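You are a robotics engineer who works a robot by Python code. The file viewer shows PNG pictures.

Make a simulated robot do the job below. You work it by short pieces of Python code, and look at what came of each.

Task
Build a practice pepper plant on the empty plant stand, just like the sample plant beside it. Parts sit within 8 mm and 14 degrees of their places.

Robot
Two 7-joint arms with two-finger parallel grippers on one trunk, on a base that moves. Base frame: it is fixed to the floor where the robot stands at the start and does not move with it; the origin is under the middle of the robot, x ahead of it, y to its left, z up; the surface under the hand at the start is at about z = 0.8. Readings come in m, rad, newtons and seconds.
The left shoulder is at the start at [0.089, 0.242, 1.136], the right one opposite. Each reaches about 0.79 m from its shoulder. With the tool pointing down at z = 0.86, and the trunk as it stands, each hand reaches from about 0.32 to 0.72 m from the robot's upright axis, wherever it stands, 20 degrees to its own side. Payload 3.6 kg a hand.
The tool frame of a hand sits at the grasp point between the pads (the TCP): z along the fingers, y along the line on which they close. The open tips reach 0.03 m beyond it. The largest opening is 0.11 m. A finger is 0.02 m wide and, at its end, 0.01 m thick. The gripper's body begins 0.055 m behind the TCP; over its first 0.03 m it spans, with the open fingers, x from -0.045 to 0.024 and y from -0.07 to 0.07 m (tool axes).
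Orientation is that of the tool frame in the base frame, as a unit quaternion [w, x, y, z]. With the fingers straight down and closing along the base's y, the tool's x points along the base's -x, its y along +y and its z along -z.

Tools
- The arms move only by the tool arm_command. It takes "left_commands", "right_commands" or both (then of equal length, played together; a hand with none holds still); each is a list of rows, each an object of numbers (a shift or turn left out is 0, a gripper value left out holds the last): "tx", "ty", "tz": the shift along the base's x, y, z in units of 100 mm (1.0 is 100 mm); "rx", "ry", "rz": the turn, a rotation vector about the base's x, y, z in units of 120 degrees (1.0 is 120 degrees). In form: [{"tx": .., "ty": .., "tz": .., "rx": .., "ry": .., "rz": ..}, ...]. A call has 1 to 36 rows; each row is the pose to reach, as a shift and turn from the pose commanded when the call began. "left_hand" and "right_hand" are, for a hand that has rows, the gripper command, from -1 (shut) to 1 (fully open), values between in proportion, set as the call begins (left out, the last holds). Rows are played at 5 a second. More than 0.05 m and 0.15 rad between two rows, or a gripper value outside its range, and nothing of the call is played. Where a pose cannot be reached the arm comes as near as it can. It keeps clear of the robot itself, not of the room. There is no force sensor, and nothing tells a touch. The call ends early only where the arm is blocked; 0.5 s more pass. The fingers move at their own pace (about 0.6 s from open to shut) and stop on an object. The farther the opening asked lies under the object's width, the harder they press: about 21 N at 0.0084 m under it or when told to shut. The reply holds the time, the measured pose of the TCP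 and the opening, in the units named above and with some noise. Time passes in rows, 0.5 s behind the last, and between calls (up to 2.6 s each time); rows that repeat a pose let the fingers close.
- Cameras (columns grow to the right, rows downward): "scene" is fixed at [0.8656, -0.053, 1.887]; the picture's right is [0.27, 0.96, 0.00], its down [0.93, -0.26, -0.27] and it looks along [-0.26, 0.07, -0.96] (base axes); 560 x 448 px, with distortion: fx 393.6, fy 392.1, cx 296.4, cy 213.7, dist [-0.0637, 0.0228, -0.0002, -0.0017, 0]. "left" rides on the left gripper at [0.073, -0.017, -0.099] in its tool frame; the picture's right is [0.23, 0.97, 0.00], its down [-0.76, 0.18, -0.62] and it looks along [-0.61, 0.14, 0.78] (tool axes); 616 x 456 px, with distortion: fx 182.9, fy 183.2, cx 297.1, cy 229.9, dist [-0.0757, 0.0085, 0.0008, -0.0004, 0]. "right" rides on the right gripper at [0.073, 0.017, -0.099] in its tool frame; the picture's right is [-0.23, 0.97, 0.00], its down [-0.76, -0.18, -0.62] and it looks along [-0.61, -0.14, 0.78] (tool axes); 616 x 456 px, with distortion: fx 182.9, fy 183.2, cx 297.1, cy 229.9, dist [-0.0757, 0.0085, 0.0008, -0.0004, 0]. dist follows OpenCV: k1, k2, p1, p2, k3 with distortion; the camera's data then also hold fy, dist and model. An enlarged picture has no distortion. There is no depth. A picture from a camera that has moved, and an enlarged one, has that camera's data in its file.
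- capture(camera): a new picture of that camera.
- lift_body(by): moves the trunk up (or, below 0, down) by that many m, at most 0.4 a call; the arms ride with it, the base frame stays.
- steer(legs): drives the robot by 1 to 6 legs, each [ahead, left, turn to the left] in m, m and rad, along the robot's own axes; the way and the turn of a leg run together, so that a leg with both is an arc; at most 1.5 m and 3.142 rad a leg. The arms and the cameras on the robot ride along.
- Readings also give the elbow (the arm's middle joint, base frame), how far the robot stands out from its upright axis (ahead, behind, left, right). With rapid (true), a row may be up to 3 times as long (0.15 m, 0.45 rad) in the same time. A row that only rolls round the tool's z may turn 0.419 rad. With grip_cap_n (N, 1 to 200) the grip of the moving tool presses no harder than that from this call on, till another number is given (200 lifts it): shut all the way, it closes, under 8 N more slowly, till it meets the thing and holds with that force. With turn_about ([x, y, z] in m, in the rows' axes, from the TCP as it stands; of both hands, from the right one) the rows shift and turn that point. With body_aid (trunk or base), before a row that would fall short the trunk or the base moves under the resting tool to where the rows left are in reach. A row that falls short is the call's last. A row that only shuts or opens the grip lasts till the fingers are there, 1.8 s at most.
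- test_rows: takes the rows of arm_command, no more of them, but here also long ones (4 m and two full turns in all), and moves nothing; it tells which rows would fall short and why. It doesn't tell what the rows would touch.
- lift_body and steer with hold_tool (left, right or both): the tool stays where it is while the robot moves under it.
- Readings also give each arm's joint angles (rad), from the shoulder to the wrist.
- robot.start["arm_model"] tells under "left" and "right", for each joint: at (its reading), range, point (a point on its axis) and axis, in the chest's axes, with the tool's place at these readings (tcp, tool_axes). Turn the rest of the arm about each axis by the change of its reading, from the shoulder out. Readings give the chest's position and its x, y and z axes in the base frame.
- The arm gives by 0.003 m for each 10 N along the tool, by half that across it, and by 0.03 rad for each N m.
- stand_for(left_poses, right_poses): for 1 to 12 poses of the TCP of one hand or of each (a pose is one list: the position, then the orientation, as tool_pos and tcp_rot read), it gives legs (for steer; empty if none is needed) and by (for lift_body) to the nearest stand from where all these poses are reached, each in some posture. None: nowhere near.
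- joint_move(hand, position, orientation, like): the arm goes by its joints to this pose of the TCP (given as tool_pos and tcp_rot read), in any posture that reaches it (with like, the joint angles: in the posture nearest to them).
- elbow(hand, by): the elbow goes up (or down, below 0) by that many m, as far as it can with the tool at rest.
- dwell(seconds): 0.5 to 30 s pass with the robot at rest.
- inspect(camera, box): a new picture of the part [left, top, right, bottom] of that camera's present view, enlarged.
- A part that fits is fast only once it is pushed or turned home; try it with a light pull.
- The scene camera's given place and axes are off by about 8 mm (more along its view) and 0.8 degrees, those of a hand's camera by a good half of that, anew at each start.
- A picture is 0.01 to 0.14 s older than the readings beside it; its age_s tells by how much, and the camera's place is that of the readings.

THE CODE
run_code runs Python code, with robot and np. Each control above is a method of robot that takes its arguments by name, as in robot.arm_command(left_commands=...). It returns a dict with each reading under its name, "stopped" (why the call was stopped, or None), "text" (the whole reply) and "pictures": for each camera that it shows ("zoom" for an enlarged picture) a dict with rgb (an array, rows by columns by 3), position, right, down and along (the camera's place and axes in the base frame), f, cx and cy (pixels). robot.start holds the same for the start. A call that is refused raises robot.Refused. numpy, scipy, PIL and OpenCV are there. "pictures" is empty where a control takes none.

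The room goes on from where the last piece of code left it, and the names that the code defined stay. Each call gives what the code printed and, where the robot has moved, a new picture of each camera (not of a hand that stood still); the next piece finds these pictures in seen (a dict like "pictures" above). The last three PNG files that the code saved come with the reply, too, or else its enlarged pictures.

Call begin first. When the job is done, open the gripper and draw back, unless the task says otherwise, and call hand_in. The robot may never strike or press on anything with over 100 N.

Request:
begin()

```text
The code runs in /workdir/runs/start0.
t: 0.0
left_tool_pos: [0.4725, 0.2254, 1.1552]
left_tcp_rot: [-0.001, 0.0, 1.0, 0.0]
left_gripper_width: 0.1097
left_joint angles: [2.37, 0.777, -1.717, 1.717, 2.84, -2.236, 1.759]
left_elbow: [0.2905, 0.4396, 1.2706]
right_tool_pos: [0.3737, -0.1719, 1.1001]
right_tcp_rot: [-0.001, 0.0, 1.0, -0.001]
right_gripper_width: 0.11
right_joint angles: [2.18, 0.806, -1.477, 2.173, -1.843, 2.138, -2.464]
right_elbow: [0.3066, -0.4458, 1.2337]
trunk travel left (down, up): [-0.253, 0.51]
robot x, y, heading: [0.0027, -0.0012, 0.001]
stands out: [0.527, 0.27, 0.509, 0.511]
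chest position: [0.0684, -0.0013, 1.1396]
chest axes: [[0.9811, 0.0, -0.1933], [0.0, 1.0, 0.0], [0.1933, 0.0, 0.9811]]
at 0 s; pictures: scene, right, left
```

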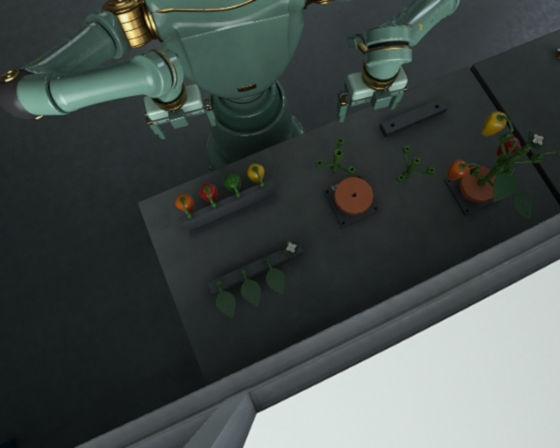

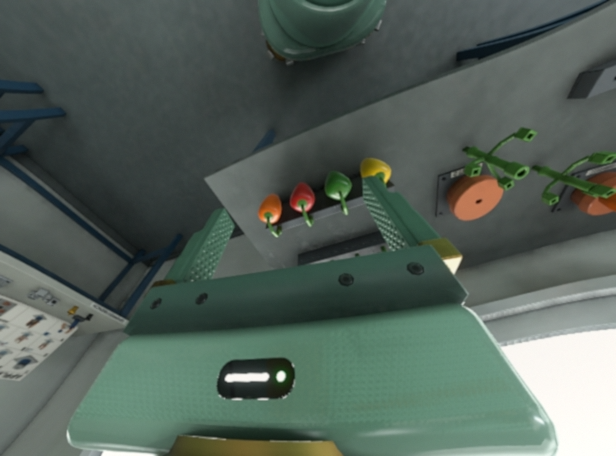

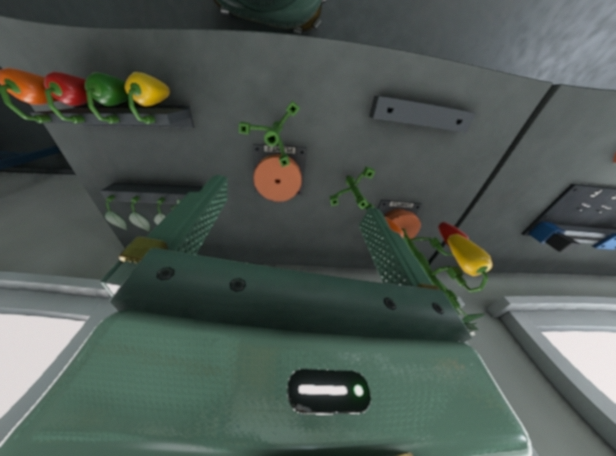

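```python
import numpy as np, cv2
from PIL import Image
print(robot.start.keys())
print(robot.start['arm_model'])
for k,v in robot.start['pictures'].items():
    print(k,{a:b for a,b in v.items() if a!='rgb'})
def save(p,name):
    Image.fromarray(p['rgb']).save(name)
r=robot.inspect(camera='scene',box=[420,90,560,230]); z1=r['pictures']['zoom']; save(z1,'a.png'); print({a:b for a,b in z1.items() if a!='rgb'}, z1['rgb'].shape)
r=robot.inspect(camera='scene',box=[300,90,460,240]); z2=r['pictures']['zoom']; save(z2,'b.png')
r=robot.inspect(camera='scene',box=[160,150,330,330]); z3=r['pictures']['zoom']; save(z3,'c.png')
print(r['text'])
```

```text
dict_keys(['stopped', 'text', 't', 'left_tool_pos', 'left_tcp_rot', 'left_gripper_width', 'left_joint angles', 'left_elbow', 'right_tool_pos', 'right_tcp_rot', 'right_gripper_width', 'right_joint angles', 'right_elbow', 'trunk travel left (down, up)', 'robot x, y, heading', 'stands out', 'chest position', 'chest axes', 'pictures', 'arm_model'])
{'left': {'at': [2.37068, 0.7765, -1.71793, 1.71828, 2.83913, -2.23489, 1.75999], 'range': [[-1.15192, 2.96706], [-0.40143, 2.56563], [-2.56563, 2.56563], [0.03491, 2.51327], [-2.86234, 2.86234], [-2.86234, 2.86234], [-3.00197, 3.00197]], 'point': [[0.0193, 0.1737, 0.0002], [0.0193, 0.2417, 0.0002], [0.0658, 0.3073, 0.0481], [0.1914, 0.4398, 0.1715], [0.2552, 0.3831, 0.217], [0.3548, 0.2263, 0.2789], [0.3654, 0.2263, 0.2249]], 'axis': [[0.0, -1.0, 0.0], [-0.7177, 0.0, 0.6963], [-0.4967, -0.7008, -0.512], [0.6384, 0.1046, -0.7625], [-0.5086, 0.801, -0.3159], [-0.9311, 0.1621, 0.3267], [-0.1929, -0.0002, 0.9812]], 'slides': [False, False, False, False, False, False, False], 'tcp': [0.3914, 0.2263, 0.0925], 'tool_axes': [[-0.9812, -0.0008, -0.1929], [-0.0008, 1.0, 0.0], [0.1929, 0.0002, -0.9812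]]}, 'right': {'at': [2.18061, 0.80582, -1.47637, 2.17206, -1.84377, 2.1375, -2.46423], 'range': [[-1.15192, 2.96706], [-0.40143, 2.56563], [-2.56563, 2.56563], [0.03491, 2.51327], [-2.86234, 2.86234], [-2.86234, 2.86234], [-3.00197, 3.00197]], 'point': [[0.0193, -0.1737, 0.0002], [0.0193, -0.2417, 0.0002], [0.0724, -0.3092, 0.0373], [0.212, -0.4467, 0.1383], [0.2454, -0.3627, 0.1724], [0.2689, -0.1714, 0.2073], [0.2795, -0.1714, 0.1534]], 'axis': [[0.0, -1.0, 0.0], [0.5732, 0.0, -0.8194], [0.5675, -0.7214, 0.397], [-0.6264, -0.0654, 0.7767], [0.1196, 0.9766, 0.1786], [-0.4362, 0.6745, -0.5957], [0.1929, -0.0002, -0.9812]], 'slides': [False, False, False, False, False, False, False], 'tcp': [0.3055, -0.1714, 0.0209], 'tool_axes': [[-0.9812, -0.0004, -0.193], [-0.0003, 1.0, -0.0003], [0.1929, -0.0002, -0.9812]]}}
scene {'position': array([ 0.8656, -0.053 ,  1.887 ]), 'right': array([0.2664, 0.9639, 0.    ]), 'down': array([ 0.9293, -0.2569, -0.2652]), 'along': array([-0.2556,  0.0707, -0.9642]), 'f': 393.6, 'cx': 296.4, 'cy': 213.7, 'fy': 392.1, 'dist': array([-0.0637,  0.0228, -0.0002, -0.0017,  0.    ]), 'model': 'radial', 'age_s': 0.077}
right {'position': array([ 0.3009, -0.1537,  1.2007]), 'right': array([ 0.2265,  0.974 , -0.001 ]), 'down': array([ 0.7616, -0.1765,  0.6236]), 'along': array([ 0.6072, -0.142 , -0.7817]), 'f': 182.9, 'cx': 297.1, 'cy': 229.9, 'fy': 183.2, 'dist': array([-0.0757,  0.0085,  0.0008, -0.0004,  0.    ]), 'model': 'radial', 'age_s': 0.03}
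left {'position': array([0.3991, 0.2097, 1.2534]), 'right': array([-0.2291,  0.9734,  0.001 ]), 'down': array([0.7621, 0.1787, 0.6223]), 'along': array([ 0.6056,  0.1433, -0.7828]), 'f': 182.9, 'cx': 297.1, 'cy': 229.9, 'fy': 183.2, 'dist': array([-0.0757,  0.0085,  0.0008, -0.0004,  0.    ]), 'model': 'radial', 'age_s': 0.02}
{'position': array([ 0.8656, -0.053 ,  1.887 ]), 'right': array([0.2664, 0.9639, 0.    ]), 'down': array([ 0.9293, -0.2569, -0.2652]), 'along': array([-0.2556,  0.0707, -0.9642]), 'f': 1208.2, 'cx': -329.8, 'cy': 393.5, 'age_s': 0.077} (445, 560, 3)
2.44 times; it has an f, cx and cy of its own
at 0 s; pictures: a.png, b.png, c.png
```

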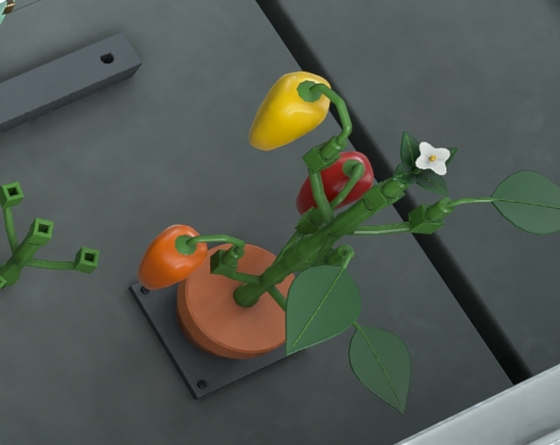

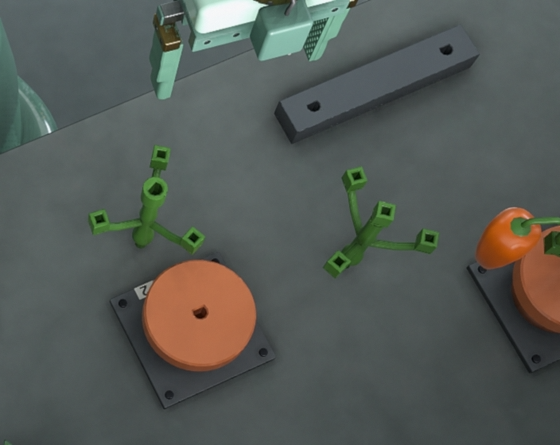

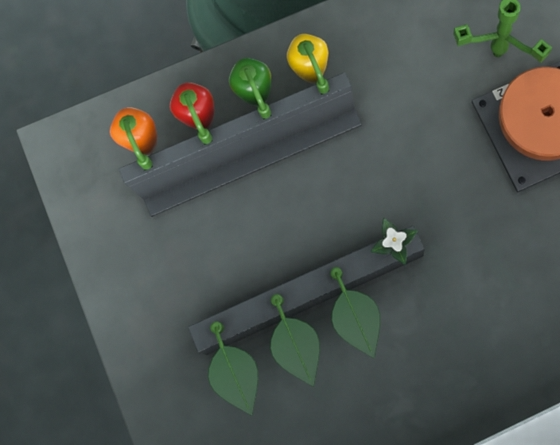

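```python
r=robot.inspect(camera='scene',box=[305,130,385,230]); z1=r['pictures']['zoom']; save(z1,'a.png')
r=robot.inspect(camera='left',box=[225,85,400,225]); z2=r['pictures']['zoom']; save(z2,'b.png')
r=robot.inspect(camera='right',box=[430,100,616,240]); z3=r['pictures']['zoom']; save(z3,'c.png')
print(r['text'])
```

```text
2.50 times; it has an f, cx and cy of its own
at 0 s; pictures: a.png, b.png, c.png
```

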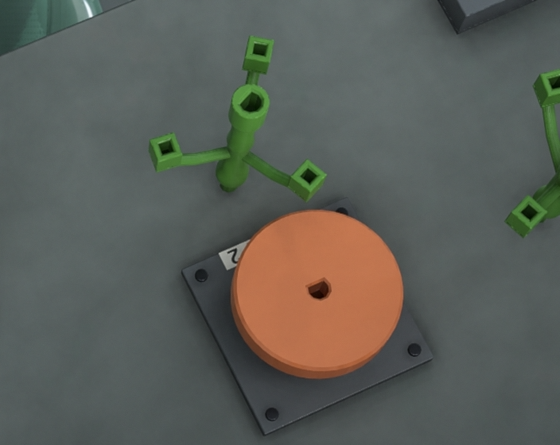

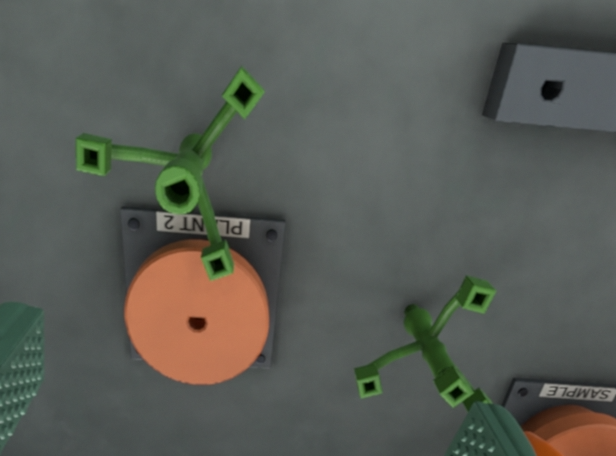

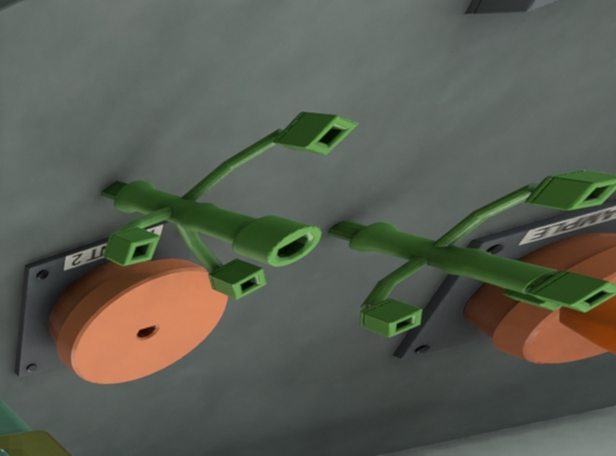

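```python
def ray(p,u,v):
    fx=p['f']; fy=p.get('fy',fx)
    if 'dist' in p and p.get('dist') is not None:
        K=np.array([[fx,0,p['cx']],[0,fy,p['cy']],[0,0,1]])
        xy=cv2.undistortPointsIter(np.array([[[u,v]]],float),K,np.array(p['dist'],float),None,None,(3,100,1e-10))[0,0]
    else:
        xy=np.array([(u-p['cx'])/fx,(v-p['cy'])/fy])
    d=xy[0]*np.array(p['right'])+xy[1]*np.array(p['down'])+np.array(p['along'])
    return np.array(p['position']),d/np.linalg.norm(d)
def proj(p,X):
    X=np.atleast_2d(X)-p['position']
    R=np.array([p['right'],p['down'],p['along']])
    c=X@R.T
    x=c[:,0]/c[:,2]; y=c[:,1]/c[:,2]
    if p.get('dist') is not None:
        k1,k2,p1,p2,k3=p['dist']; r2=x*x+y*y; rad=1+k1*r2+k2*r2*r2+k3*r2**3
        x,y=x*rad+2*p1*x*y+p2*(r2+2*x*x), y*rad+p1*(r2+2*y*y)+2*p2*x*y
    return np.stack([p['f']*x+p['cx'],p.get('fy',p['f'])*y+p['cy']],1).squeeze()
def tri(obs):
    A=np.zeros((3,3));b=np.zeros(3);rs=[]
    for p,u,v in obs:
        o,d=ray(p,u,v);M=np.eye(3)-np.outer(d,d);A+=M;b+=M@o;rs.append((o,M))
    X=np.linalg.solve(A,b)
    return X.round(4),[round(np.linalg.norm(M@(X-o))*1000,1) for o,M in rs]
def onz(p,u,v,z):
    o,d=ray(p,u,v);return (o+d*(z-o[2])/d[2]).round(4)
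print('A bottom',tri([(z1,226,190),(z2,196,145),(z3,105,189)]))
print('A top',tri([(z1,251,102),(z2,177,191),(z3,293,246)]))
print('pot hole',tri([(z1,319,289),(z2,197,323),(z3,148,331)]))
print('plate screw',tri([(z1,201,274),(z2,134,223),(z3,43,274)]))
print('B bottom',tri([(z2,413,313),(z3,331,229)]))
S=robot.start['pictures']
print('holder', tri([(S['scene'],390,125),(S['left'],390,110)]), tri([(S['scene'],437,107),(S['left'],458,121)]))
```

```text
A bottom (array([0.475 , 0.1777, 0.7921]), [np.float64(12.2), np.float64(5.8), np.float64(7.8)])
A top (array([0.4748, 0.1794, 0.9313]), [np.float64(10.9), np.float64(5.0), np.float64(7.0)])
pot hole (array([0.5785, 0.201 , 0.857 ]), [np.float64(11.0), np.float64(5.1), np.float64(6.7)])
plate screw (array([0.5342, 0.1408, 0.8052]), [np.float64(10.3), np.float64(4.9), np.float64(6.6)])
B bottom (array([0.5532, 0.3862, 0.7955]), [np.float64(0.6), np.float64(0.6)])
holder (array([0.3845, 0.3884, 0.8188]), [np.float64(14.4), np.float64(14.4)]) (array([0.3647, 0.5403, 0.8308]), [np.float64(11.6), np.float64(11.6)])
at 0 s; pictures: none, as the robot has not moved
```

```python
r=robot.dwell(seconds=1.0); print(r['text'])
r=robot.inspect(camera='scene',box=[465,100,560,180]); z1=r['pictures']['zoom']; save(z1,'a.png')
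r=robot.inspect(camera='scene',box=[440,145,545,225]); z2=r['pictures']['zoom']; save(z2,'b.png')
r=robot.inspect(camera='left',box=[0,50,200,240]); z3=r['pictures']['zoom']; save(z3,'c.png')
for n,(u,v,z) in dict(sample=(478,187,.857),stand=(354,196,.857),tc=(139,202,.8),tc2=(472,67,.8),tb=(205,385,.8),orange=(189,215,.88),yel=(262,184,.88),leaf1=(219,285,.83),flower=(292,247,.86)).items():
    print(n,onz(S['scene'],u,v,z))
```

```text
t: 1.0
left_tool_pos: [0.4725, 0.2254, 1.1552]
left_tcp_rot: [-0.001, 0.0, 1.0, 0.0]
left_gripper_width: 0.1097
left_joint angles: [2.37, 0.777, -1.717, 1.717, 2.84, -2.236, 1.759]
left_elbow: [0.2905, 0.4396, 1.2706]
right_tool_pos: [0.3737, -0.1719, 1.1001]
right_tcp_rot: [-0.001, 0.0, 1.0, -0.001]
right_gripper_width: 0.11
right_joint angles: [2.18, 0.806, -1.477, 2.173, -1.843, 2.138, -2.464]
right_elbow: [0.3067, -0.4433, 1.2349]
trunk travel left (down, up): [-0.253, 0.51]
robot x, y, heading: [0.0027, -0.0012, 0.001]
stands out: [0.527, 0.27, 0.509, 0.511]
chest position: [0.0684, -0.0013, 1.1396]
chest axes: [[0.9811, 0.0, -0.1933], [0.0, 1.0, 0.0], [0.1933, 0.0, 0.9811]]
sample [0.6533 0.5352 0.857 ]
stand [0.5859 0.189  0.857 ]
tc [ 0.4212 -0.4054  0.8   ]
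tc2 [0.2494 0.7139 0.8   ]
tb [ 0.9596 -0.324   0.8   ]
orange [ 0.526  -0.2555  0.88  ]
yel [ 0.493  -0.0467  0.88  ]
leaf1 [ 0.721  -0.2267  0.83  ]
flower [ 0.6787 -0.0133  0.86  ]
at 1 s; pictures: scene, a.png, b.png, c.png
```

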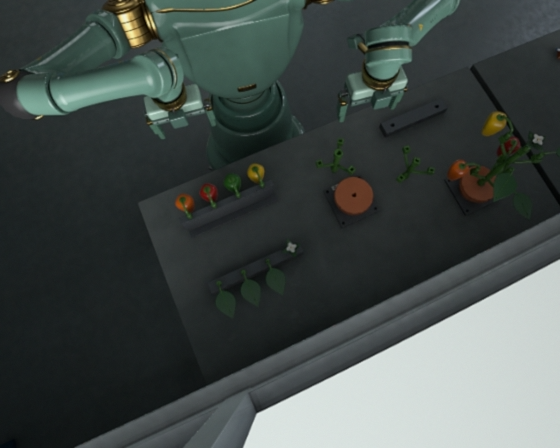

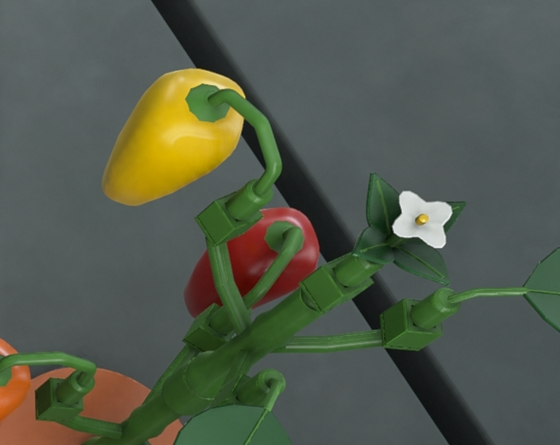

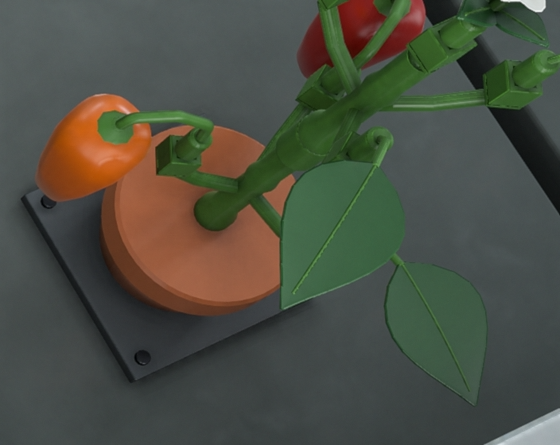

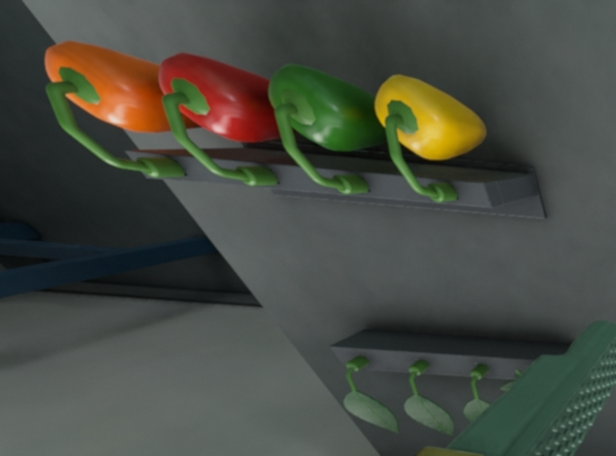

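```python
from scipy.spatial.transform import Rotation as Ro, Slerp
import pickle
print({k:r2 for k,r2 in robot.start.items() if k.endswith('pos') or k.endswith('rot')})
def q2R(q): return Ro.from_quat([q[1],q[2],q[3],q[0]]).as_matrix()
def R2q(R):
    q=Ro.from_matrix(R).as_quat(); return [float(q[3]),float(q[0]),float(q[1]),float(q[2])]
def Rz(a): return Ro.from_euler('z',a,degrees=True).as_matrix()
def Ry(a): return Ro.from_euler('y',a,degrees=True).as_matrix()
def Rx(a): return Ro.from_euler('x',a,degrees=True).as_matrix()
D0=np.diag([-1.,1,-1])
def Rd(yaw=0,tilt=0):  # tilt>0: fingers lean towards heading 'yaw'
    return Rz(yaw)@Ry(-tilt)@D0
st={'last':robot.start}
def meas(h):
    r=st['last']; return np.array(r[h+'_tool_pos'],float),q2R(r[h+'_tcp_rot'])
cmd={h:meas(h) for h in('left','right')}
def sync(h): cmd[h]=meas(h)
def mkrows(h,way,step=0.04,rstep=0.12):
    p0,R0=cmd[h]; rows=[]; pa,Ra=p0,R0; poses=[]
    for p,R in way:
        p=np.array(p,float); R=Ra if R is None else R
        rv=Ro.from_matrix(R@Ra.T).as_rotvec()
        n=max(1,int(np.ceil(max(np.linalg.norm(p-pa)/step,np.linalg.norm(rv)/rstep)-1e-6)))
        for i in range(1,n+1):
            poses.append((pa+(p-pa)*i/n,Ro.from_rotvec(rv*i/n).as_matrix()@Ra))
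        pa,Ra=p,R
    return poses
def torows(h,poses):
    p0,R0=cmd[h]; rows=[]
    for p,R in poses:
        t=(p-p0)*10; w=Ro.from_matrix(R@R0.T).as_rotvec()/np.radians(120)
        rows.append(dict(tx=float(t[0]),ty=float(t[1]),tz=float(t[2]),rx=float(w[0]),ry=float(w[1]),rz=float(w[2])))
    return rows
def err(h):
    p,R=meas(h); return ((p-cmd[h][0])*1000).round(1), np.degrees(Ro.from_matrix(R@cmd[h][1].T).as_rotvec()).round(2)
def path(h,way,grip=None,step=0.04,rstep=0.12,hold=0,quiet=False,**kw):
    poses=mkrows(h,way,step,rstep); poses+= [poses[-1]]*hold
    while poses:
        ch,poses=poses[:20],poses[20:]
        a={h+'_commands':torows(h,ch)}
        if grip is not None: a[h+'_hand']=float(grip)
        r=robot.arm_command(**a,**kw); st['last']=r; cmd[h]=ch[-1]
        if r['stopped']:
            print('STOPPED',r['stopped']); print(r['text']); sync(h); return r
    if not quiet: print(h,'pos',r[h+'_tool_pos'],'err',*err(h),'w',r[h+'_gripper_width'],'q',r[h+'_joint angles'])
    return r
def move(h,p,R=None,**kw): return path(h,[(p,R)],**kw)
def test(h,way):
    poses=mkrows(h,way,0.06,0.2)
    r=robot.test_rows(**{h+'_commands':torows(h,poses[:36])}); print(r['text']); return r
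def wgrip(w): return w/0.11*2-1
pics={}
def snap(h,name,box=None,sv=True):
    r=robot.capture(camera=h) if box is None else robot.inspect(camera=h,box=[float(b) for b in box])
    p=dict(r['pictures'][h if box is None else 'zoom']); p['cam']=h
    if h!='scene': p['tcp']=meas(h)
    pics[name]=p
    if sv: save(p,name+'.png')
    return p
p=snap('left','L0',[225,85,400,225],sv=False)
print({a:b for a,b in p.items() if a!='rgb'})
test('left',[([0.50,0.22,1.08],Rd(0,0))])
r=move('left',[0.50,0.22,1.08],Rd(0,0)); print(r['text']); print(r['pictures'].keys())
```

```text
{'left_tool_pos': [0.4725, 0.2254, 1.1552], 'left_tcp_rot': [-0.001, 0.0, 1.0, 0.0], 'right_tool_pos': [0.3737, -0.1719, 1.1001], 'right_tcp_rot': [-0.001, 0.0, 1.0, -0.001]}
{'position': array([0.3991, 0.2096, 1.2534]), 'right': array([-0.229 ,  0.9734,  0.0011]), 'down': array([0.7621, 0.1786, 0.6223]), 'along': array([ 0.6056,  0.1433, -0.7827]), 'f': 549.3, 'cx': 256.0, 'cy': 470.1, 'age_s': 0.025, 'cam': 'left', 'tcp': (array([0.4725, 0.2254, 1.1552]), array([[-0.999998,  0.      , -0.002   ],
       [ 0.      ,  1.      ,  0.      ],
       [ 0.002   ,  0.      , -0.999998]]))}
every row is in reach
left pos [0.5, 0.2218, 1.0808] err [0.  1.8 0.8] [0.   0.11 0.11] w 0.1097 q [2.168, 0.773, -1.686, 1.735, 2.592, -2.086, 1.672]
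t: 2.8
left_tool_pos: [0.5, 0.2218, 1.0808]
left_tcp_rot: [-0.001, -0.001, 1.0, 0.0]
left_gripper_width: 0.1097
left_joint angles: [2.168, 0.773, -1.686, 1.735, 2.592, -2.086, 1.672]
left_elbow: [0.3146, 0.4374, 1.2302]
right_tool_pos: [0.3736, -0.1717, 1.1005]
right_tcp_rot: [-0.001, 0.0, 1.0, -0.001]
right_gripper_width: 0.11
right_joint angles: [2.182, 0.805, -1.477, 2.171, -1.843, 2.138, -2.464]
right_elbow: [0.3059, -0.4455, 1.2335]
left joints allow a turn about the tool's z of: [5.236, -1.92]
trunk travel left (down, up): [-0.253, 0.51]
robot x, y, heading: [0.0027, -0.0012, 0.001]
stands out: [0.555, 0.27, 0.507, 0.511]
chest position: [0.0685, -0.0013, 1.1396]
chest axes: [[0.9811, 0.0, -0.1933], [0.0, 1.0, 0.0], [0.1933, 0.0, 0.9811]]
dict_keys([])
at 3 s; pictures: scene, left, 013_zoom.png
```

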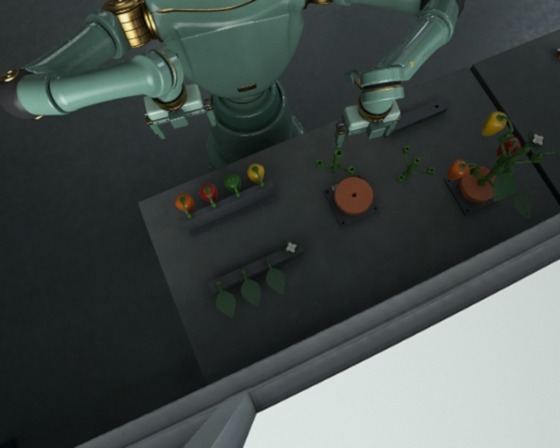

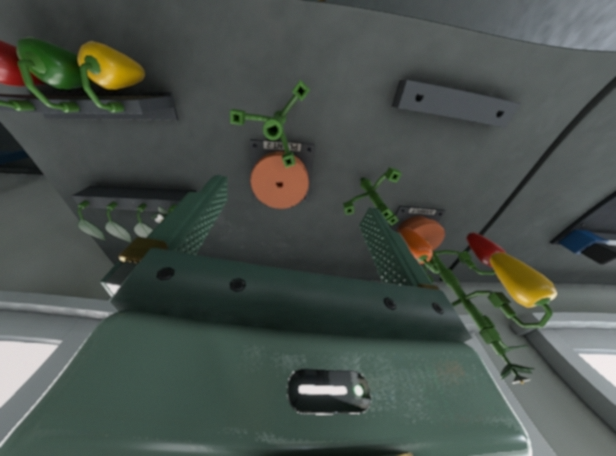

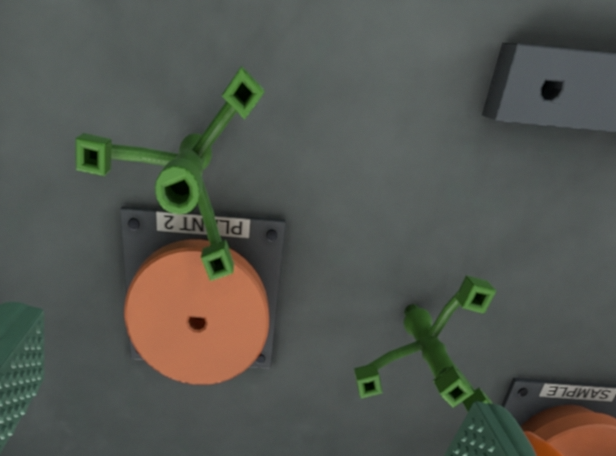

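```python
MOUNT={}
for h in('left','right'):
    p=S[h]; Rc=np.array([p['right'],p['down'],p['along']]).T
    u,_,vt=np.linalg.svd(Rc); Rc=u@vt
    Rt=q2R(robot.start[h+'_tcp_rot'])
    MOUNT[h]=(np.array([0.073,-0.017 if h=='left' else 0.017,-0.099]),Rt.T@Rc)
    print(MOUNT[h][1].round(4))
def camR(p):
    Rc=np.array([p['right'],p['down'],p['along']]).T
    u,_,vt=np.linalg.svd(Rc); return u@vt
def tool_from_cam(p):
    t,Rm=MOUNT[p['cam']]; Rt=camR(p)@Rm.T
    return p['position']-Rt@t,Rt
def full(h):
    return snap(h,'_full_'+h,sv=False)
def zoom_at(h,name,pts,margin=10,sv=True,fp=None):
    f=fp or full(h); uv=np.atleast_2d(proj(f,np.array(pts)))
    H,W=f['rgb'].shape[:2]
    b=[max(0,uv[:,0].min()-margin),max(0,uv[:,1].min()-margin),min(W,uv[:,0].max()+margin),min(H,uv[:,1].max()+margin)]
    return snap(h,name,b,sv)
log=[]
def rec(h,p):
    tp,tR=tool_from_cam(p); mp,mR=meas(h); cp,cR=cmd[h]
    log.append((h,cp,cR,mp,mR,tp,tR))
    print('cam-meas',((tp-mp)*1000).round(1),np.degrees(Ro.from_matrix(tR@mR.T).as_rotvec()).round(2),' cam-cmd',((tp-cp)*1000).round(1),np.degrees(Ro.from_matrix(tR@cR.T).as_rotvec()).round(2))
ROI=[[0.53,0.14,0.8],[0.52,0.25,0.8],[0.64,0.15,0.8],[0.63,0.26,0.8],[0.475,0.18,0.94],[0.43,0.21,0.91],[0.47,0.12,0.91],[0.475,0.18,0.79]]
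p=zoom_at('left','L1',ROI); rec('left',p)
move('left',[0.50,0.10,1.06],Rd(45,10)); p=zoom_at('left','L2',ROI); rec('left',p)
move('left',[0.52,0.27,1.06],Rd(-60,10)); p=zoom_at('left','L3',ROI); rec('left',p)
```

```text
[[ 2.291e-01 -7.609e-01 -6.071e-01]
 [ 9.734e-01  1.787e-01  1.433e-01]
 [-5.000e-04 -6.238e-01  7.816e-01]]
[[-0.2265 -0.7603 -0.6088]
 [ 0.974  -0.1777 -0.1404]
 [-0.0014 -0.6248  0.7808]]
cam-meas [-2.3 -0.8  0.2] [ 0.06  0.05 -0.14]  cam-cmd [-2.3  1.   1. ] [ 0.06  0.16 -0.02]
left pos [0.4982, 0.1013, 1.0604] err [-1.8  1.3  0.4] [ 0.14 -0.13 -0.01] w 0.1097 q [2.297, 0.403, -1.883, 1.737, 2.44, -1.801, 2.588]
cam-meas [-1.  -0.2 -0.8] [-0.14 -0.04 -0.02]  cam-cmd [-2.8  1.1 -0.4] [-0.01 -0.17 -0.03]
left pos [0.5196, 0.2708, 1.0618] err [-0.4  0.8  1.8] [-0.16  0.01 -0.24] w 0.1097 q [1.874, 0.955, -1.36, 1.74, 2.433, -2.072, 0.466]
cam-meas [-1.   0.5 -2.7] [-0.08  0.01 -0.27]  cam-cmd [-1.4  1.3 -0.9] [-0.24  0.02 -0.51]
at 8 s; pictures: scene, left, L1.png, L2.png, L3.png
```

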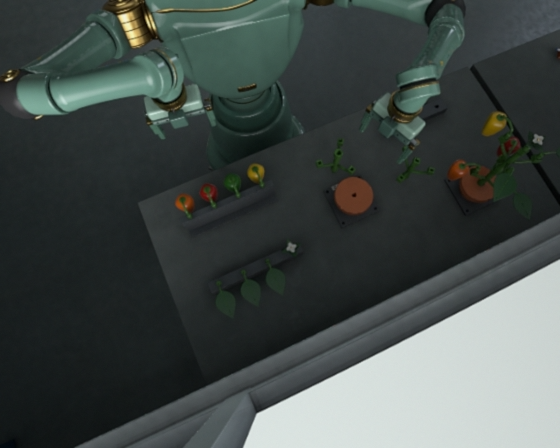

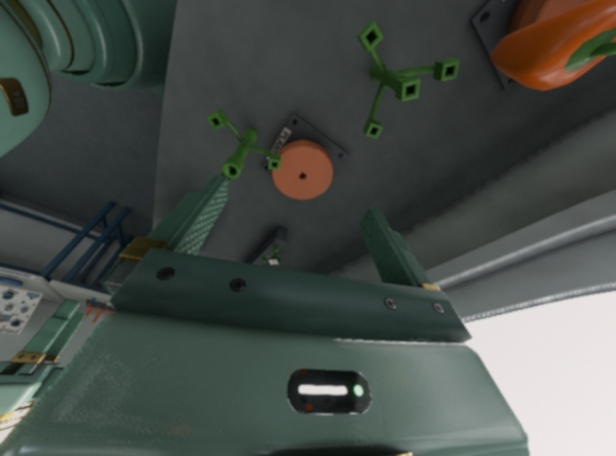

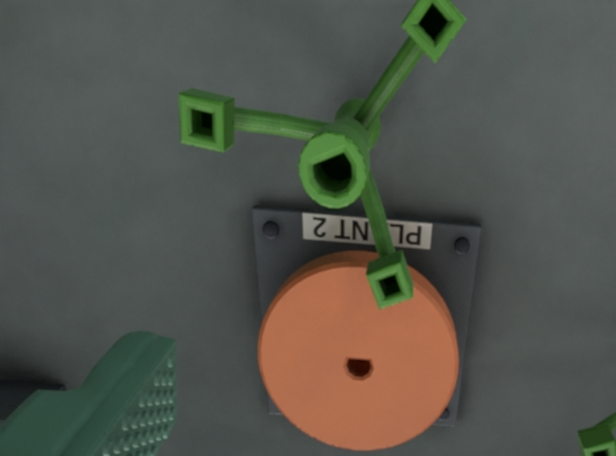

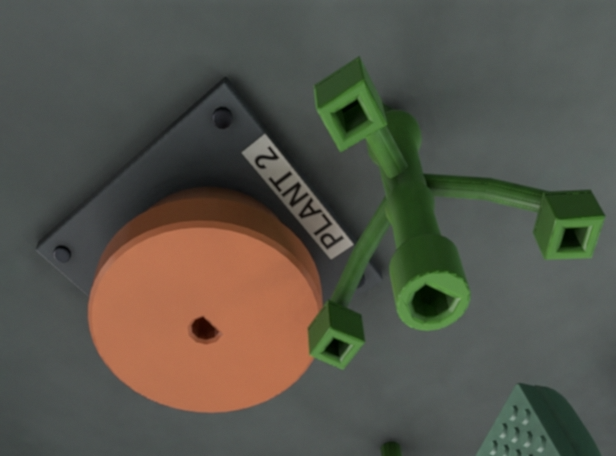

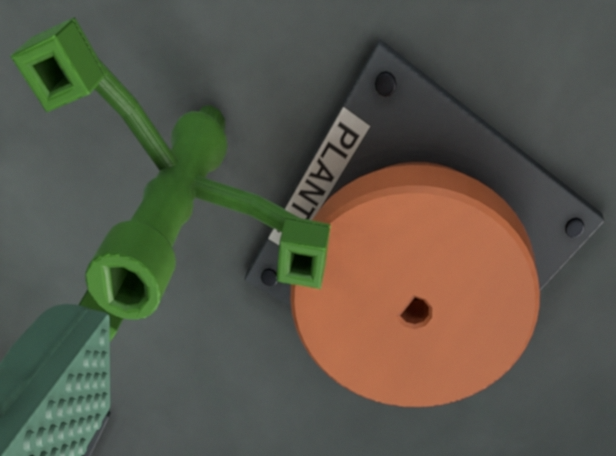

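```python
SROI=[[0.653+dx,0.535+dy,z] for dx in(-.1,.1) for dy in(-.1,.1) for z in(.8,1.18)]
move('left',[0.48,0.25,1.17],Rd(-20,10))
test('left',[([0.58,0.31,1.2],Rd(70,35))])
move('left',[0.58,0.31,1.2],Rd(70,35)); p=zoom_at('left','V2',SROI); rec('left',p)
```

```text
left pos [0.4785, 0.2509, 1.1697] err [-1.5  0.9 -0.3] [-0.01 -0.02  0.22] w 0.1097 q [2.34, 0.901, -1.597, 1.791, 2.686, -2.18, 1.356]
every row is in reach
left pos [0.5806, 0.3096, 1.1993] err [ 0.6 -0.4 -0.7] [ 0.06 -0.1   0.26] w 0.1097 q [2.555, 0.489, -2.161, 1.351, 2.457, -2.217, 2.606]
cam-meas [-1.9  1.2 -1.1] [ 0.04  0.16 -0.02]  cam-cmd [-1.3  0.8 -1.8] [0.1  0.06 0.23]
at 13 s; pictures: scene, left, V2.png
```

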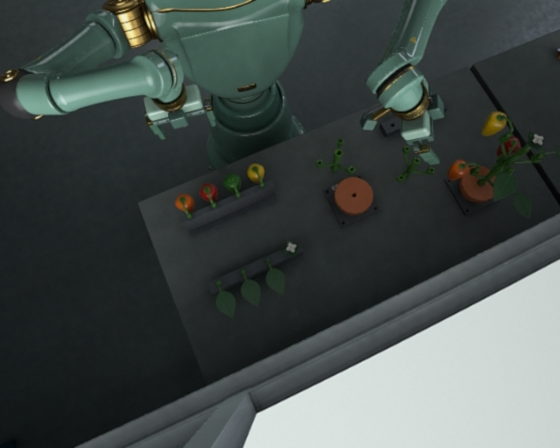

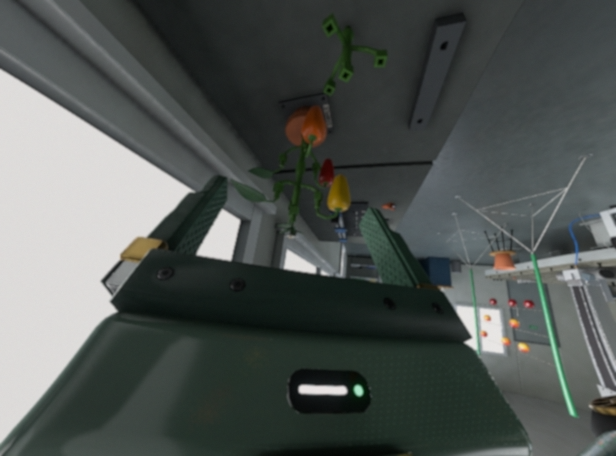

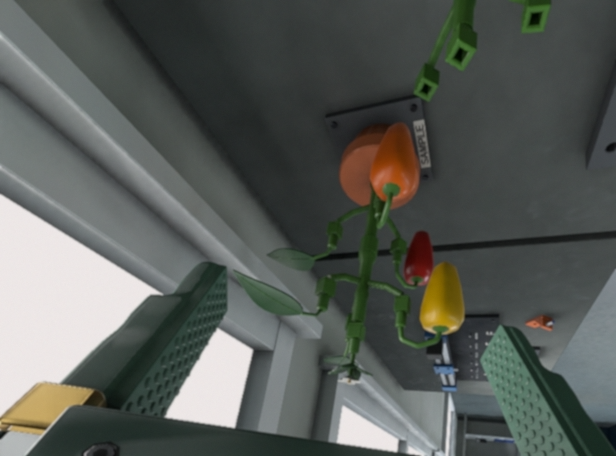

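```python
p=snap('left','V2b',[225,95,370,245])
p=snap('left','V2c',[300,5,400,100],sv=False)
move('left',[0.45,0.30,1.22],Rd(40,35))
test('left',[([0.46,0.52,1.22],Rd(5,35))])
move('left',[0.46,0.52,1.22],Rd(5,35))
SROI=[[0.653+dx,0.535+dy,z] for dx,dy,z in[(0,-.08,.8),(0,.08,.8),(-.08,0,.8),(0,-.12,1.15),(0,.16,1.15),(0,0,1.19)]]
p=zoom_at('left','V1',SROI,margin=3); rec('left',p)
```

```text
left pos [0.4491, 0.3009, 1.2204] err [-0.9  0.9  0.4] [ 0.1  -0.52 -0.05] w 0.1097 q [2.824, 0.887, -1.995, 2.04, 2.485, -2.213, 2.436]
every row is in reach
left pos [0.4611, 0.521, 1.2195] err [ 1.1  1.  -0.5] [-0.07  0.16  0.15] w 0.1097 q [2.51, 1.443, -1.573, 1.669, 2.281, -2.121, 1.026]
cam-meas [-0.7 -0.3  0.5] [ 0.07 -0.04 -0.08]  cam-cmd [0.4 0.7 0. ] [0.   0.12 0.07]
at 16 s; pictures: scene, left, V2b.png, V1.png
```

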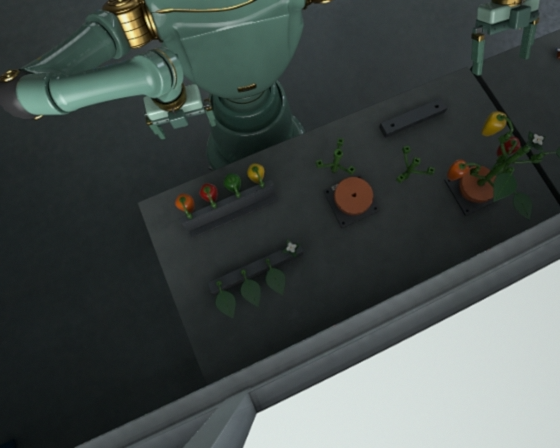

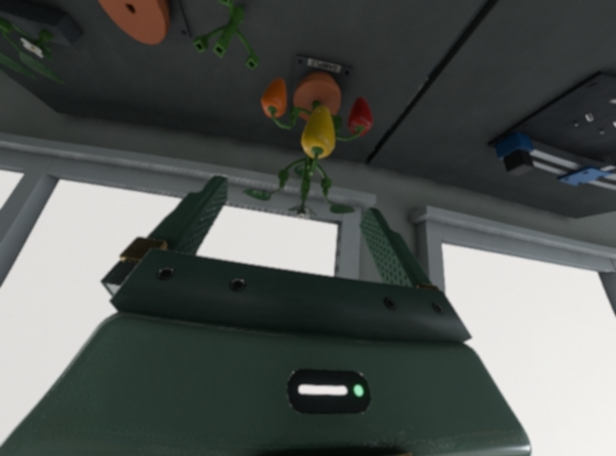

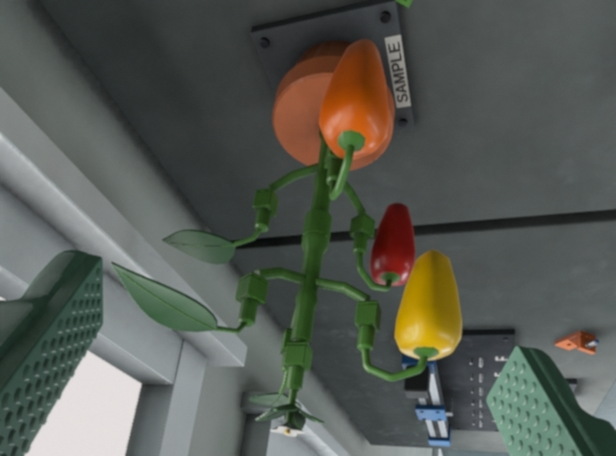

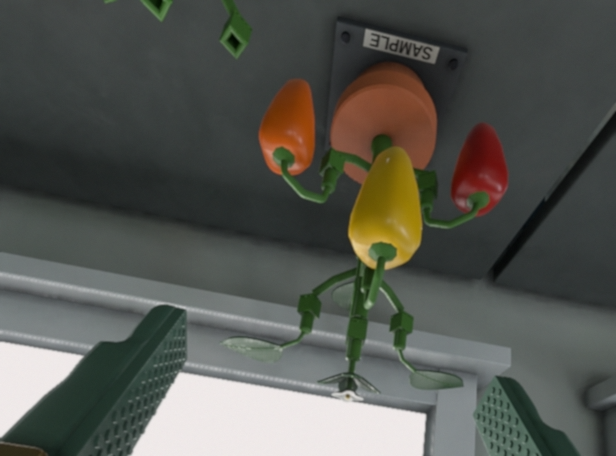

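```python
move('left',[0.46,0.52,1.32],Rd(5,25))
test('left',[([0.62,0.53,1.32],Rd(10,10))])
test('left',[([0.64,0.53,1.30],Rd(10,0))])
```

```text
left pos [0.4603, 0.5215, 1.3198] err [ 0.3  1.5 -0.2] [-0.23 -0.1  -0.24] w 0.1097 q [2.719, 1.087, -1.677, 1.155, 2.712, -2.642, 1.236]
left hand would fall short: row 2, 3 (row 2: the arm is stretched; short by 0.029 m and 0.052 rad; no clear posture reaches the last pose from here; it does with the base 0.071 m ahead and 0.071 to the left and the trunk moved by 0.15; with body_aid the robot looks for a place from which the rows are in reach)
left hand would fall short: row 2, 3, 4 (row 2: the arm is stretched; short by 0.017 m and 0.035 rad; no clear posture reaches the last pose from here; it does with the base 0.141 m ahead and 0.141 to the left; with body_aid the robot looks for a place from which the rows are in reach)
at 17 s; pictures: scene, left
```

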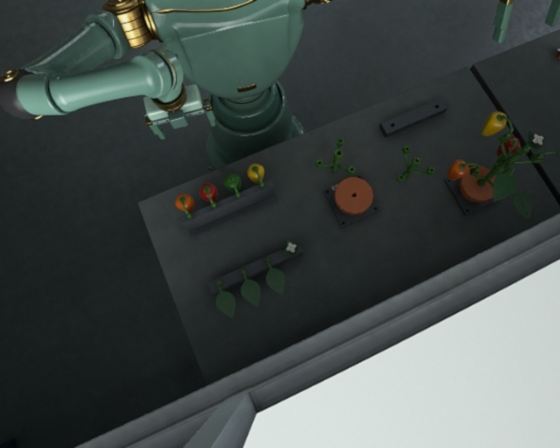

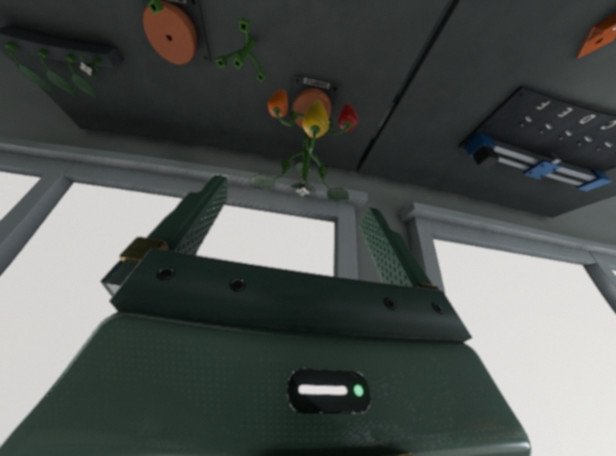

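```python
p=zoom_at('left','V3',SROI,margin=6); rec('left',p)
for P,R in [([0.62,0.48,1.28],Rd(30,25)),([0.58,0.48,1.28],Rd(30,20)),([0.60,0.45,1.27],Rd(40,15)),([0.62,0.45,1.27],Rd(60,15))]:
    test('left',[(P,R)])
```

```text
cam-meas [-0.6 -0.4 -0.5] [-0.05  0.08 -0.01]  cam-cmd [-0.3  1.1 -0.7] [-0.28 -0.02 -0.25]
every row is in reach
every row is in reach
every row is in reach
left hand would fall short: row 5 (row 5: the arm is stretched; short by 0.02 m and 0.105 rad; the last pose is in reach with the trunk moved by 0.1 m; with body_aid the robot looks for a place from which the rows are in reach)
at 17 s; pictures: scene, V3.png
```

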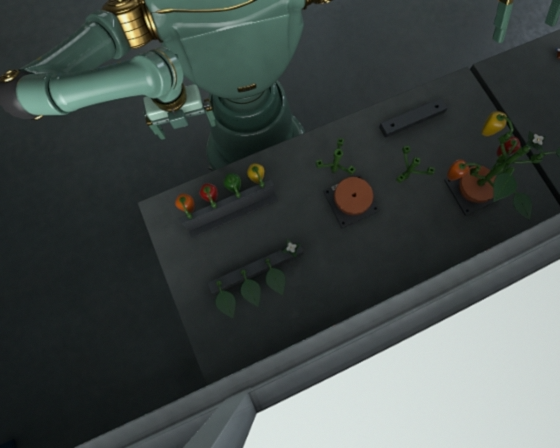

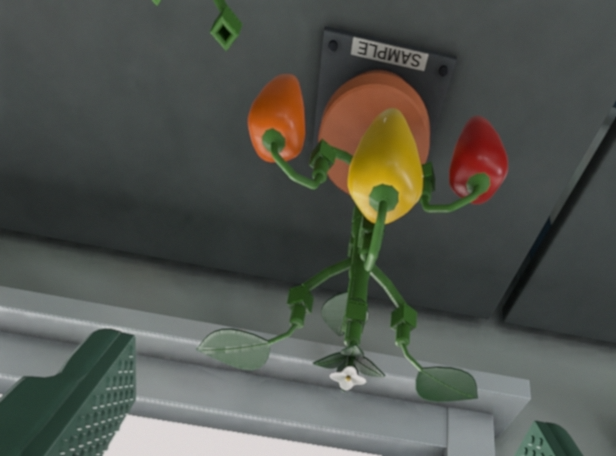

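```python
move('left',[0.62,0.48,1.28],Rd(30,25))
SR2=[[0.653+dx,0.535+dy,z] for dx,dy,z in[(-.08,0,.8),(-.13,0,1.1),(0.08,-.15,1.13),(0.1,.15,1.13),(0,0,1.19),(0,-.13,.98)]]
p=zoom_at('left','V4',SR2,margin=6); rec('left',p)
p=snap('scene','SC1',[440,100,560,225])
```

```text
left pos [0.6201, 0.4797, 1.2783] err [ 0.1 -0.3 -1.7] [ 0.12  0.04 -0.05] w 0.1097 q [2.384, 0.62, -1.641, 0.581, 2.169, -2.187, 1.166]
cam-meas [-1.3 -0.6 -0.7] [ 0.03  0.08 -0.15]  cam-cmd [-1.2 -0.9 -2.4] [ 0.15  0.12 -0.2 ]
at 19 s; pictures: scene, left, V4.png, SC1.png
```

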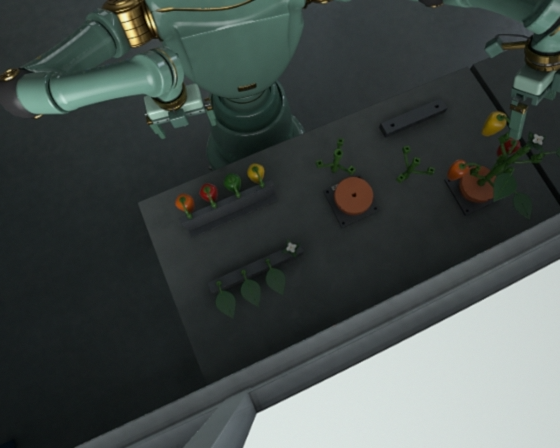

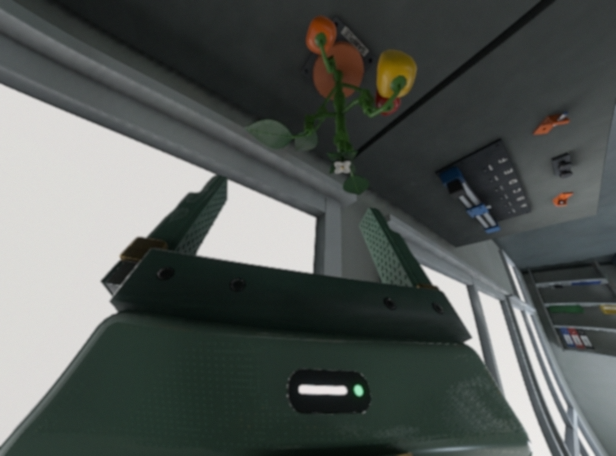

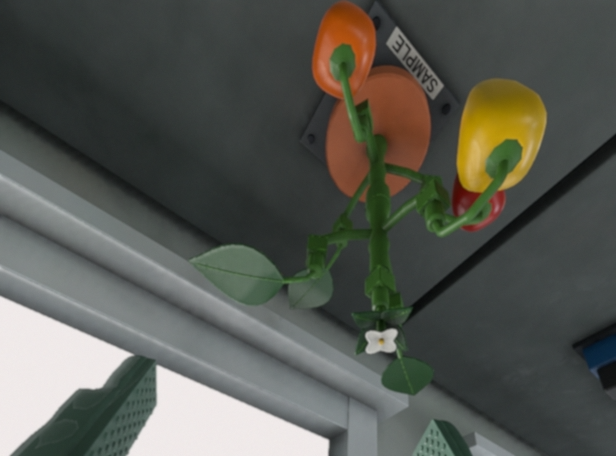

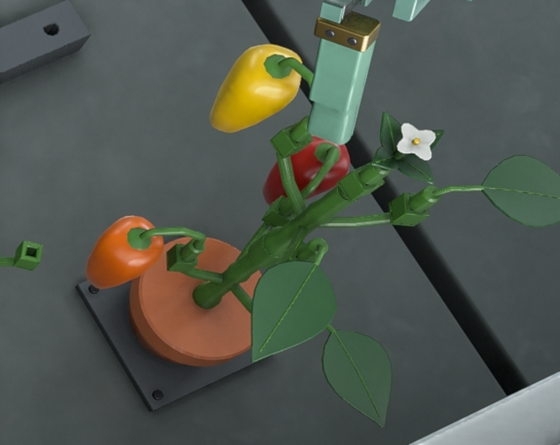

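```python
from scipy.optimize import least_squares
OBS={
'L0':dict(P1=(134,223),P2=(271,234),hole=(197,323),At=(178,190),S1=(92,157),S2=(243,92),S3=(217,263),B2=(477,297),B1=(369,386),Bt=(456,391),SP1=(523,393)),
'L1':dict(P1=(271,229),P2=(462,245),hole=(359,367),At=(334,170),S1=(204,121),S2=(434,21),S3=(389,285),C1=(253,207),C2=(481,226)),
'L2':dict(P1=(222,118),P3=(62,254),hole=(204,329),At=(432,299),S1=(352,114),S2=(572,238),S3=(337,349),C1=(226,78),C3=(37,247)),
'L3':dict(P2=(385,84),P4=(574,228),P1=(269,278),hole=(416,312),At=(123,287),S2=(50,74),S3=(301,265),C2=(379,43),C4=(604,220)),
'V2':dict(Bt=(460,54),B2=(535,18),B3=(425,89)),
'V2b':dict(SP1=(385,17),SP3=(264,42),SP2=(402,121),oc=(351,140),rc=(391,278),yc=(426,353),lt0=(163,240),lt1=(112,264),bl=(288,431)),
'V1':dict(SP1=(346,36),SP2=(453,64),oc=(284,157),rc=(480,201),yc=(383,251),bl=(348,397),lt1=(222,343),B3=(234,41)),
'V3':dict(SP1=(333,45),SP2=(443,71),oc=(274,139),rc=(480,182),yc=(384,196),bl=(348,379),lt1=(197,349),B3=(224,34)),
'V4':dict(SP1=(376,21),SP2=(446,108),SP3=(311,138),oc=(343,58),yc=(509,154),bl=(381,342),lt1=(191,261),lt0=(292,308)),
}
CAL={'left':np.zeros(6),'right':np.zeros(6),'scene':np.zeros(6)}
def corr(p,c=None,mode='cam',extra=None):
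    c=CAL[p['cam']] if c is None else c
    if mode=='cam' or p['cam']=='scene': o,Rc=p['position'],camR(p)
    else:
        tp,tR=p['tcp']; t,Rm=MOUNT[p['cam']]; o,Rc=tp+tR@t,tR@Rm
        if mode=='mix':
            o=(o+p['position'])/2; Rc=camR(p)
    o=o+Rc@c[:3]; Rc=Rc@Ro.from_rotvec(c[3:]).as_matrix()
    if extra is not None:
        o=o+extra[:3]; Rc=Ro.from_rotvec(extra[3:]).as_matrix()@Rc
    q=dict(p); q.update(position=o,right=Rc[:,0],down=Rc[:,1],along=Rc[:,2]); return q
def BA(OBS,mode='cam',cams=('left',),free=False,verbose=True,sp=0.0008,sr=0.002):
    names=sorted({n for o in OBS.values() for n in o})
    names=[n for n in names if sum(n in o for o in OBS.values())>1]
    X0=np.array([tri([(corr(pics[k]),*o[n]) for k,o in OBS.items() if n in o])[0] for n in names])
    ks=list(OBS); nc=6*len(cams)
    def un(x):
        C={c:x[6*i:6*i+6] for i,c in enumerate(cams)}; X=x[nc:nc+3*len(names)].reshape(-1,3); E=x[nc+3*len(names):].reshape(-1,6)
        return C,X,E
    def res(x,det=False):
        C,X,E=un(x); out=[]; D={}
        for j,k in enumerate(ks):
            q=corr(pics[k],C.get(pics[k]['cam']),mode,E[j] if free else None)
            ns=[n for n in OBS[k] if n in names]
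            d=np.atleast_2d(proj(q,X[[names.index(n) for n in ns]]))-np.array([OBS[k][n] for n in ns])
            out.append(d.ravel()); D[k]=dict(zip(ns,d.round(1).tolist()))
        if det: return D
        for c in cams: out.append(C[c]/np.array([.004]*3+[.008]*3)/(2 if c=='scene' else 1))
        if free: out.append((E/np.array([sp]*3+[sr]*3)).ravel())
        return np.concatenate(out)
    x0=np.concatenate([CAL[c] for c in cams]+[X0.ravel()]+([np.zeros(6*len(ks))] if free else []))
    s=least_squares(res,x0,x_scale=0.001,loss='soft_l1',f_scale=2)
    C,X,E=un(s.x); D=res(s.x,True)
    rms=np.sqrt(np.mean(np.concatenate([np.array(list(d.values())).ravel() for d in D.values()])**2))
    print(mode,'free' if free else '','rms',round(rms,2),{c:((C[c][:3]*1000).round(1).tolist(),np.degrees(C[c][3:]).round(2).tolist()) for c in cams})
    if verbose:
        for j,k in enumerate(ks): print(k,D[k],((E[j][:3]*1000).round(1),np.degrees(E[j][3:]).round(2)) if free else '')
    return C,dict(zip(names,X))
for m in('tcp','mix'): BA(OBS,m,verbose=False)
C,PT=BA(OBS,'cam')
for n,x in PT.items(): print(n,x.round(4))
```

```text
tcp  rms 1.05 {'left': ([-4.0, -0.8, 3.4], [-0.52, 0.19, 0.07])}
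mix  rms 1.07 {'left': ([-2.5, 1.6, 2.3], [-0.35, -0.04, 0.01])}
cam  rms 1.05 {'left': ([-2.2, 4.7, 2.3], [-0.1, -0.12, -0.01])}
L0 {'P1': [-0.3, -1.0], 'P2': [1.1, -0.7], 'hole': [0.0, -1.9], 'At': [-0.7, -2.5], 'S1': [0.3, -3.5], 'S2': [0.1, -1.2], 'S3': [0.0, -0.4], 'B2': [0.7, 0.4], 'Bt': [-0.1, -0.0], 'SP1': [0.6, -3.7]} 
L1 {'P1': [-1.0, 0.8], 'P2': [-0.6, 0.4], 'hole': [-1.1, 0.2], 'At': [-2.5, 0.6], 'S1': [-0.3, 1.5], 'S2': [-1.9, 1.7], 'S3': [-0.4, 0.9], 'C1': [0.1, -0.4], 'C2': [-0.2, 0.5]} 
L2 {'P1': [1.1, -0.1], 'hole': [0.2, 0.4], 'At': [0.6, 1.1], 'S1': [0.1, 0.0], 'S2': [2.5, 0.1], 'S3': [0.4, -0.1], 'C1': [-0.3, 0.2]} 
L3 {'P2': [0.0, 0.1], 'P1': [1.1, 0.1], 'hole': [0.8, -0.0], 'At': [1.1, -1.0], 'S2': [0.7, -0.3], 'S3': [0.0, -0.2], 'C2': [-0.3, -0.3]} 
V2 {'Bt': [-0.0, 0.1], 'B2': [0.0, -0.7], 'B3': [-0.2, 0.0]} 
V2b {'SP1': [0.3, -0.3], 'SP3': [-0.0, 0.0], 'SP2': [-0.1, 0.5], 'oc': [0.4, -0.1], 'rc': [-0.2, 0.7], 'yc': [1.6, 0.7], 'lt0': [0.1, -0.0], 'lt1': [-0.5, 0.3], 'bl': [-3.0, 1.3]} 
V1 {'SP1': [-2.5, 0.2], 'SP2': [-1.3, -1.2], 'oc': [-2.0, -1.9], 'rc': [-1.0, -2.4], 'yc': [-1.2, -1.3], 'bl': [-0.7, -1.1], 'lt1': [-1.6, -0.5], 'B3': [-1.0, 0.1]} 
V3 {'SP1': [-0.4, 0.4], 'SP2': [0.2, -0.3], 'oc': [-0.8, 0.3], 'rc': [0.7, 1.0], 'yc': [0.1, -0.5], 'bl': [0.5, -0.4], 'lt1': [1.0, 0.0], 'B3': [1.0, -0.3]} 
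V4 {'SP1': [0.7, 1.8], 'SP2': [0.1, 1.3], 'SP3': [0.0, -0.0], 'oc': [1.1, 2.8], 'yc': [-0.5, 2.0], 'bl': [1.2, -0.3], 'lt1': [0.6, -0.2], 'lt0': [-0.1, 0.1]} 
At [0.4752 0.1831 0.9411]
B2 [0.5014 0.3763 0.9118]
B3 [0.5798 0.4238 0.9059]
Bt [0.5525 0.3762 0.9438]
C1 [0.5267 0.1333 0.8084]
C2 [0.5074 0.2555 0.8128]
P1 [0.5345 0.1443 0.8153]
P2 [0.5182 0.2474 0.8166]
S1 [0.4768 0.1319 0.9065]
S2 [0.4295 0.2073 0.9088]
S3 [0.5187 0.2103 0.9091]
SP1 [0.599  0.5067 0.8127]
SP2 [0.5846 0.6115 0.8098]
SP3 [0.7028 0.5214 0.8135]
bl [0.6449 0.5682 1.1452]
hole [0.5791 0.2039 0.8644]
lt0 [0.7928 0.5906 0.9651]
lt1 [0.7382 0.4506 1.0814]
oc [0.6077 0.4765 0.9654]
rc [0.5825 0.6448 0.9653]
yc [0.5463 0.5527 1.0823]
at 19 s; pictures: none, as the robot has not moved
```

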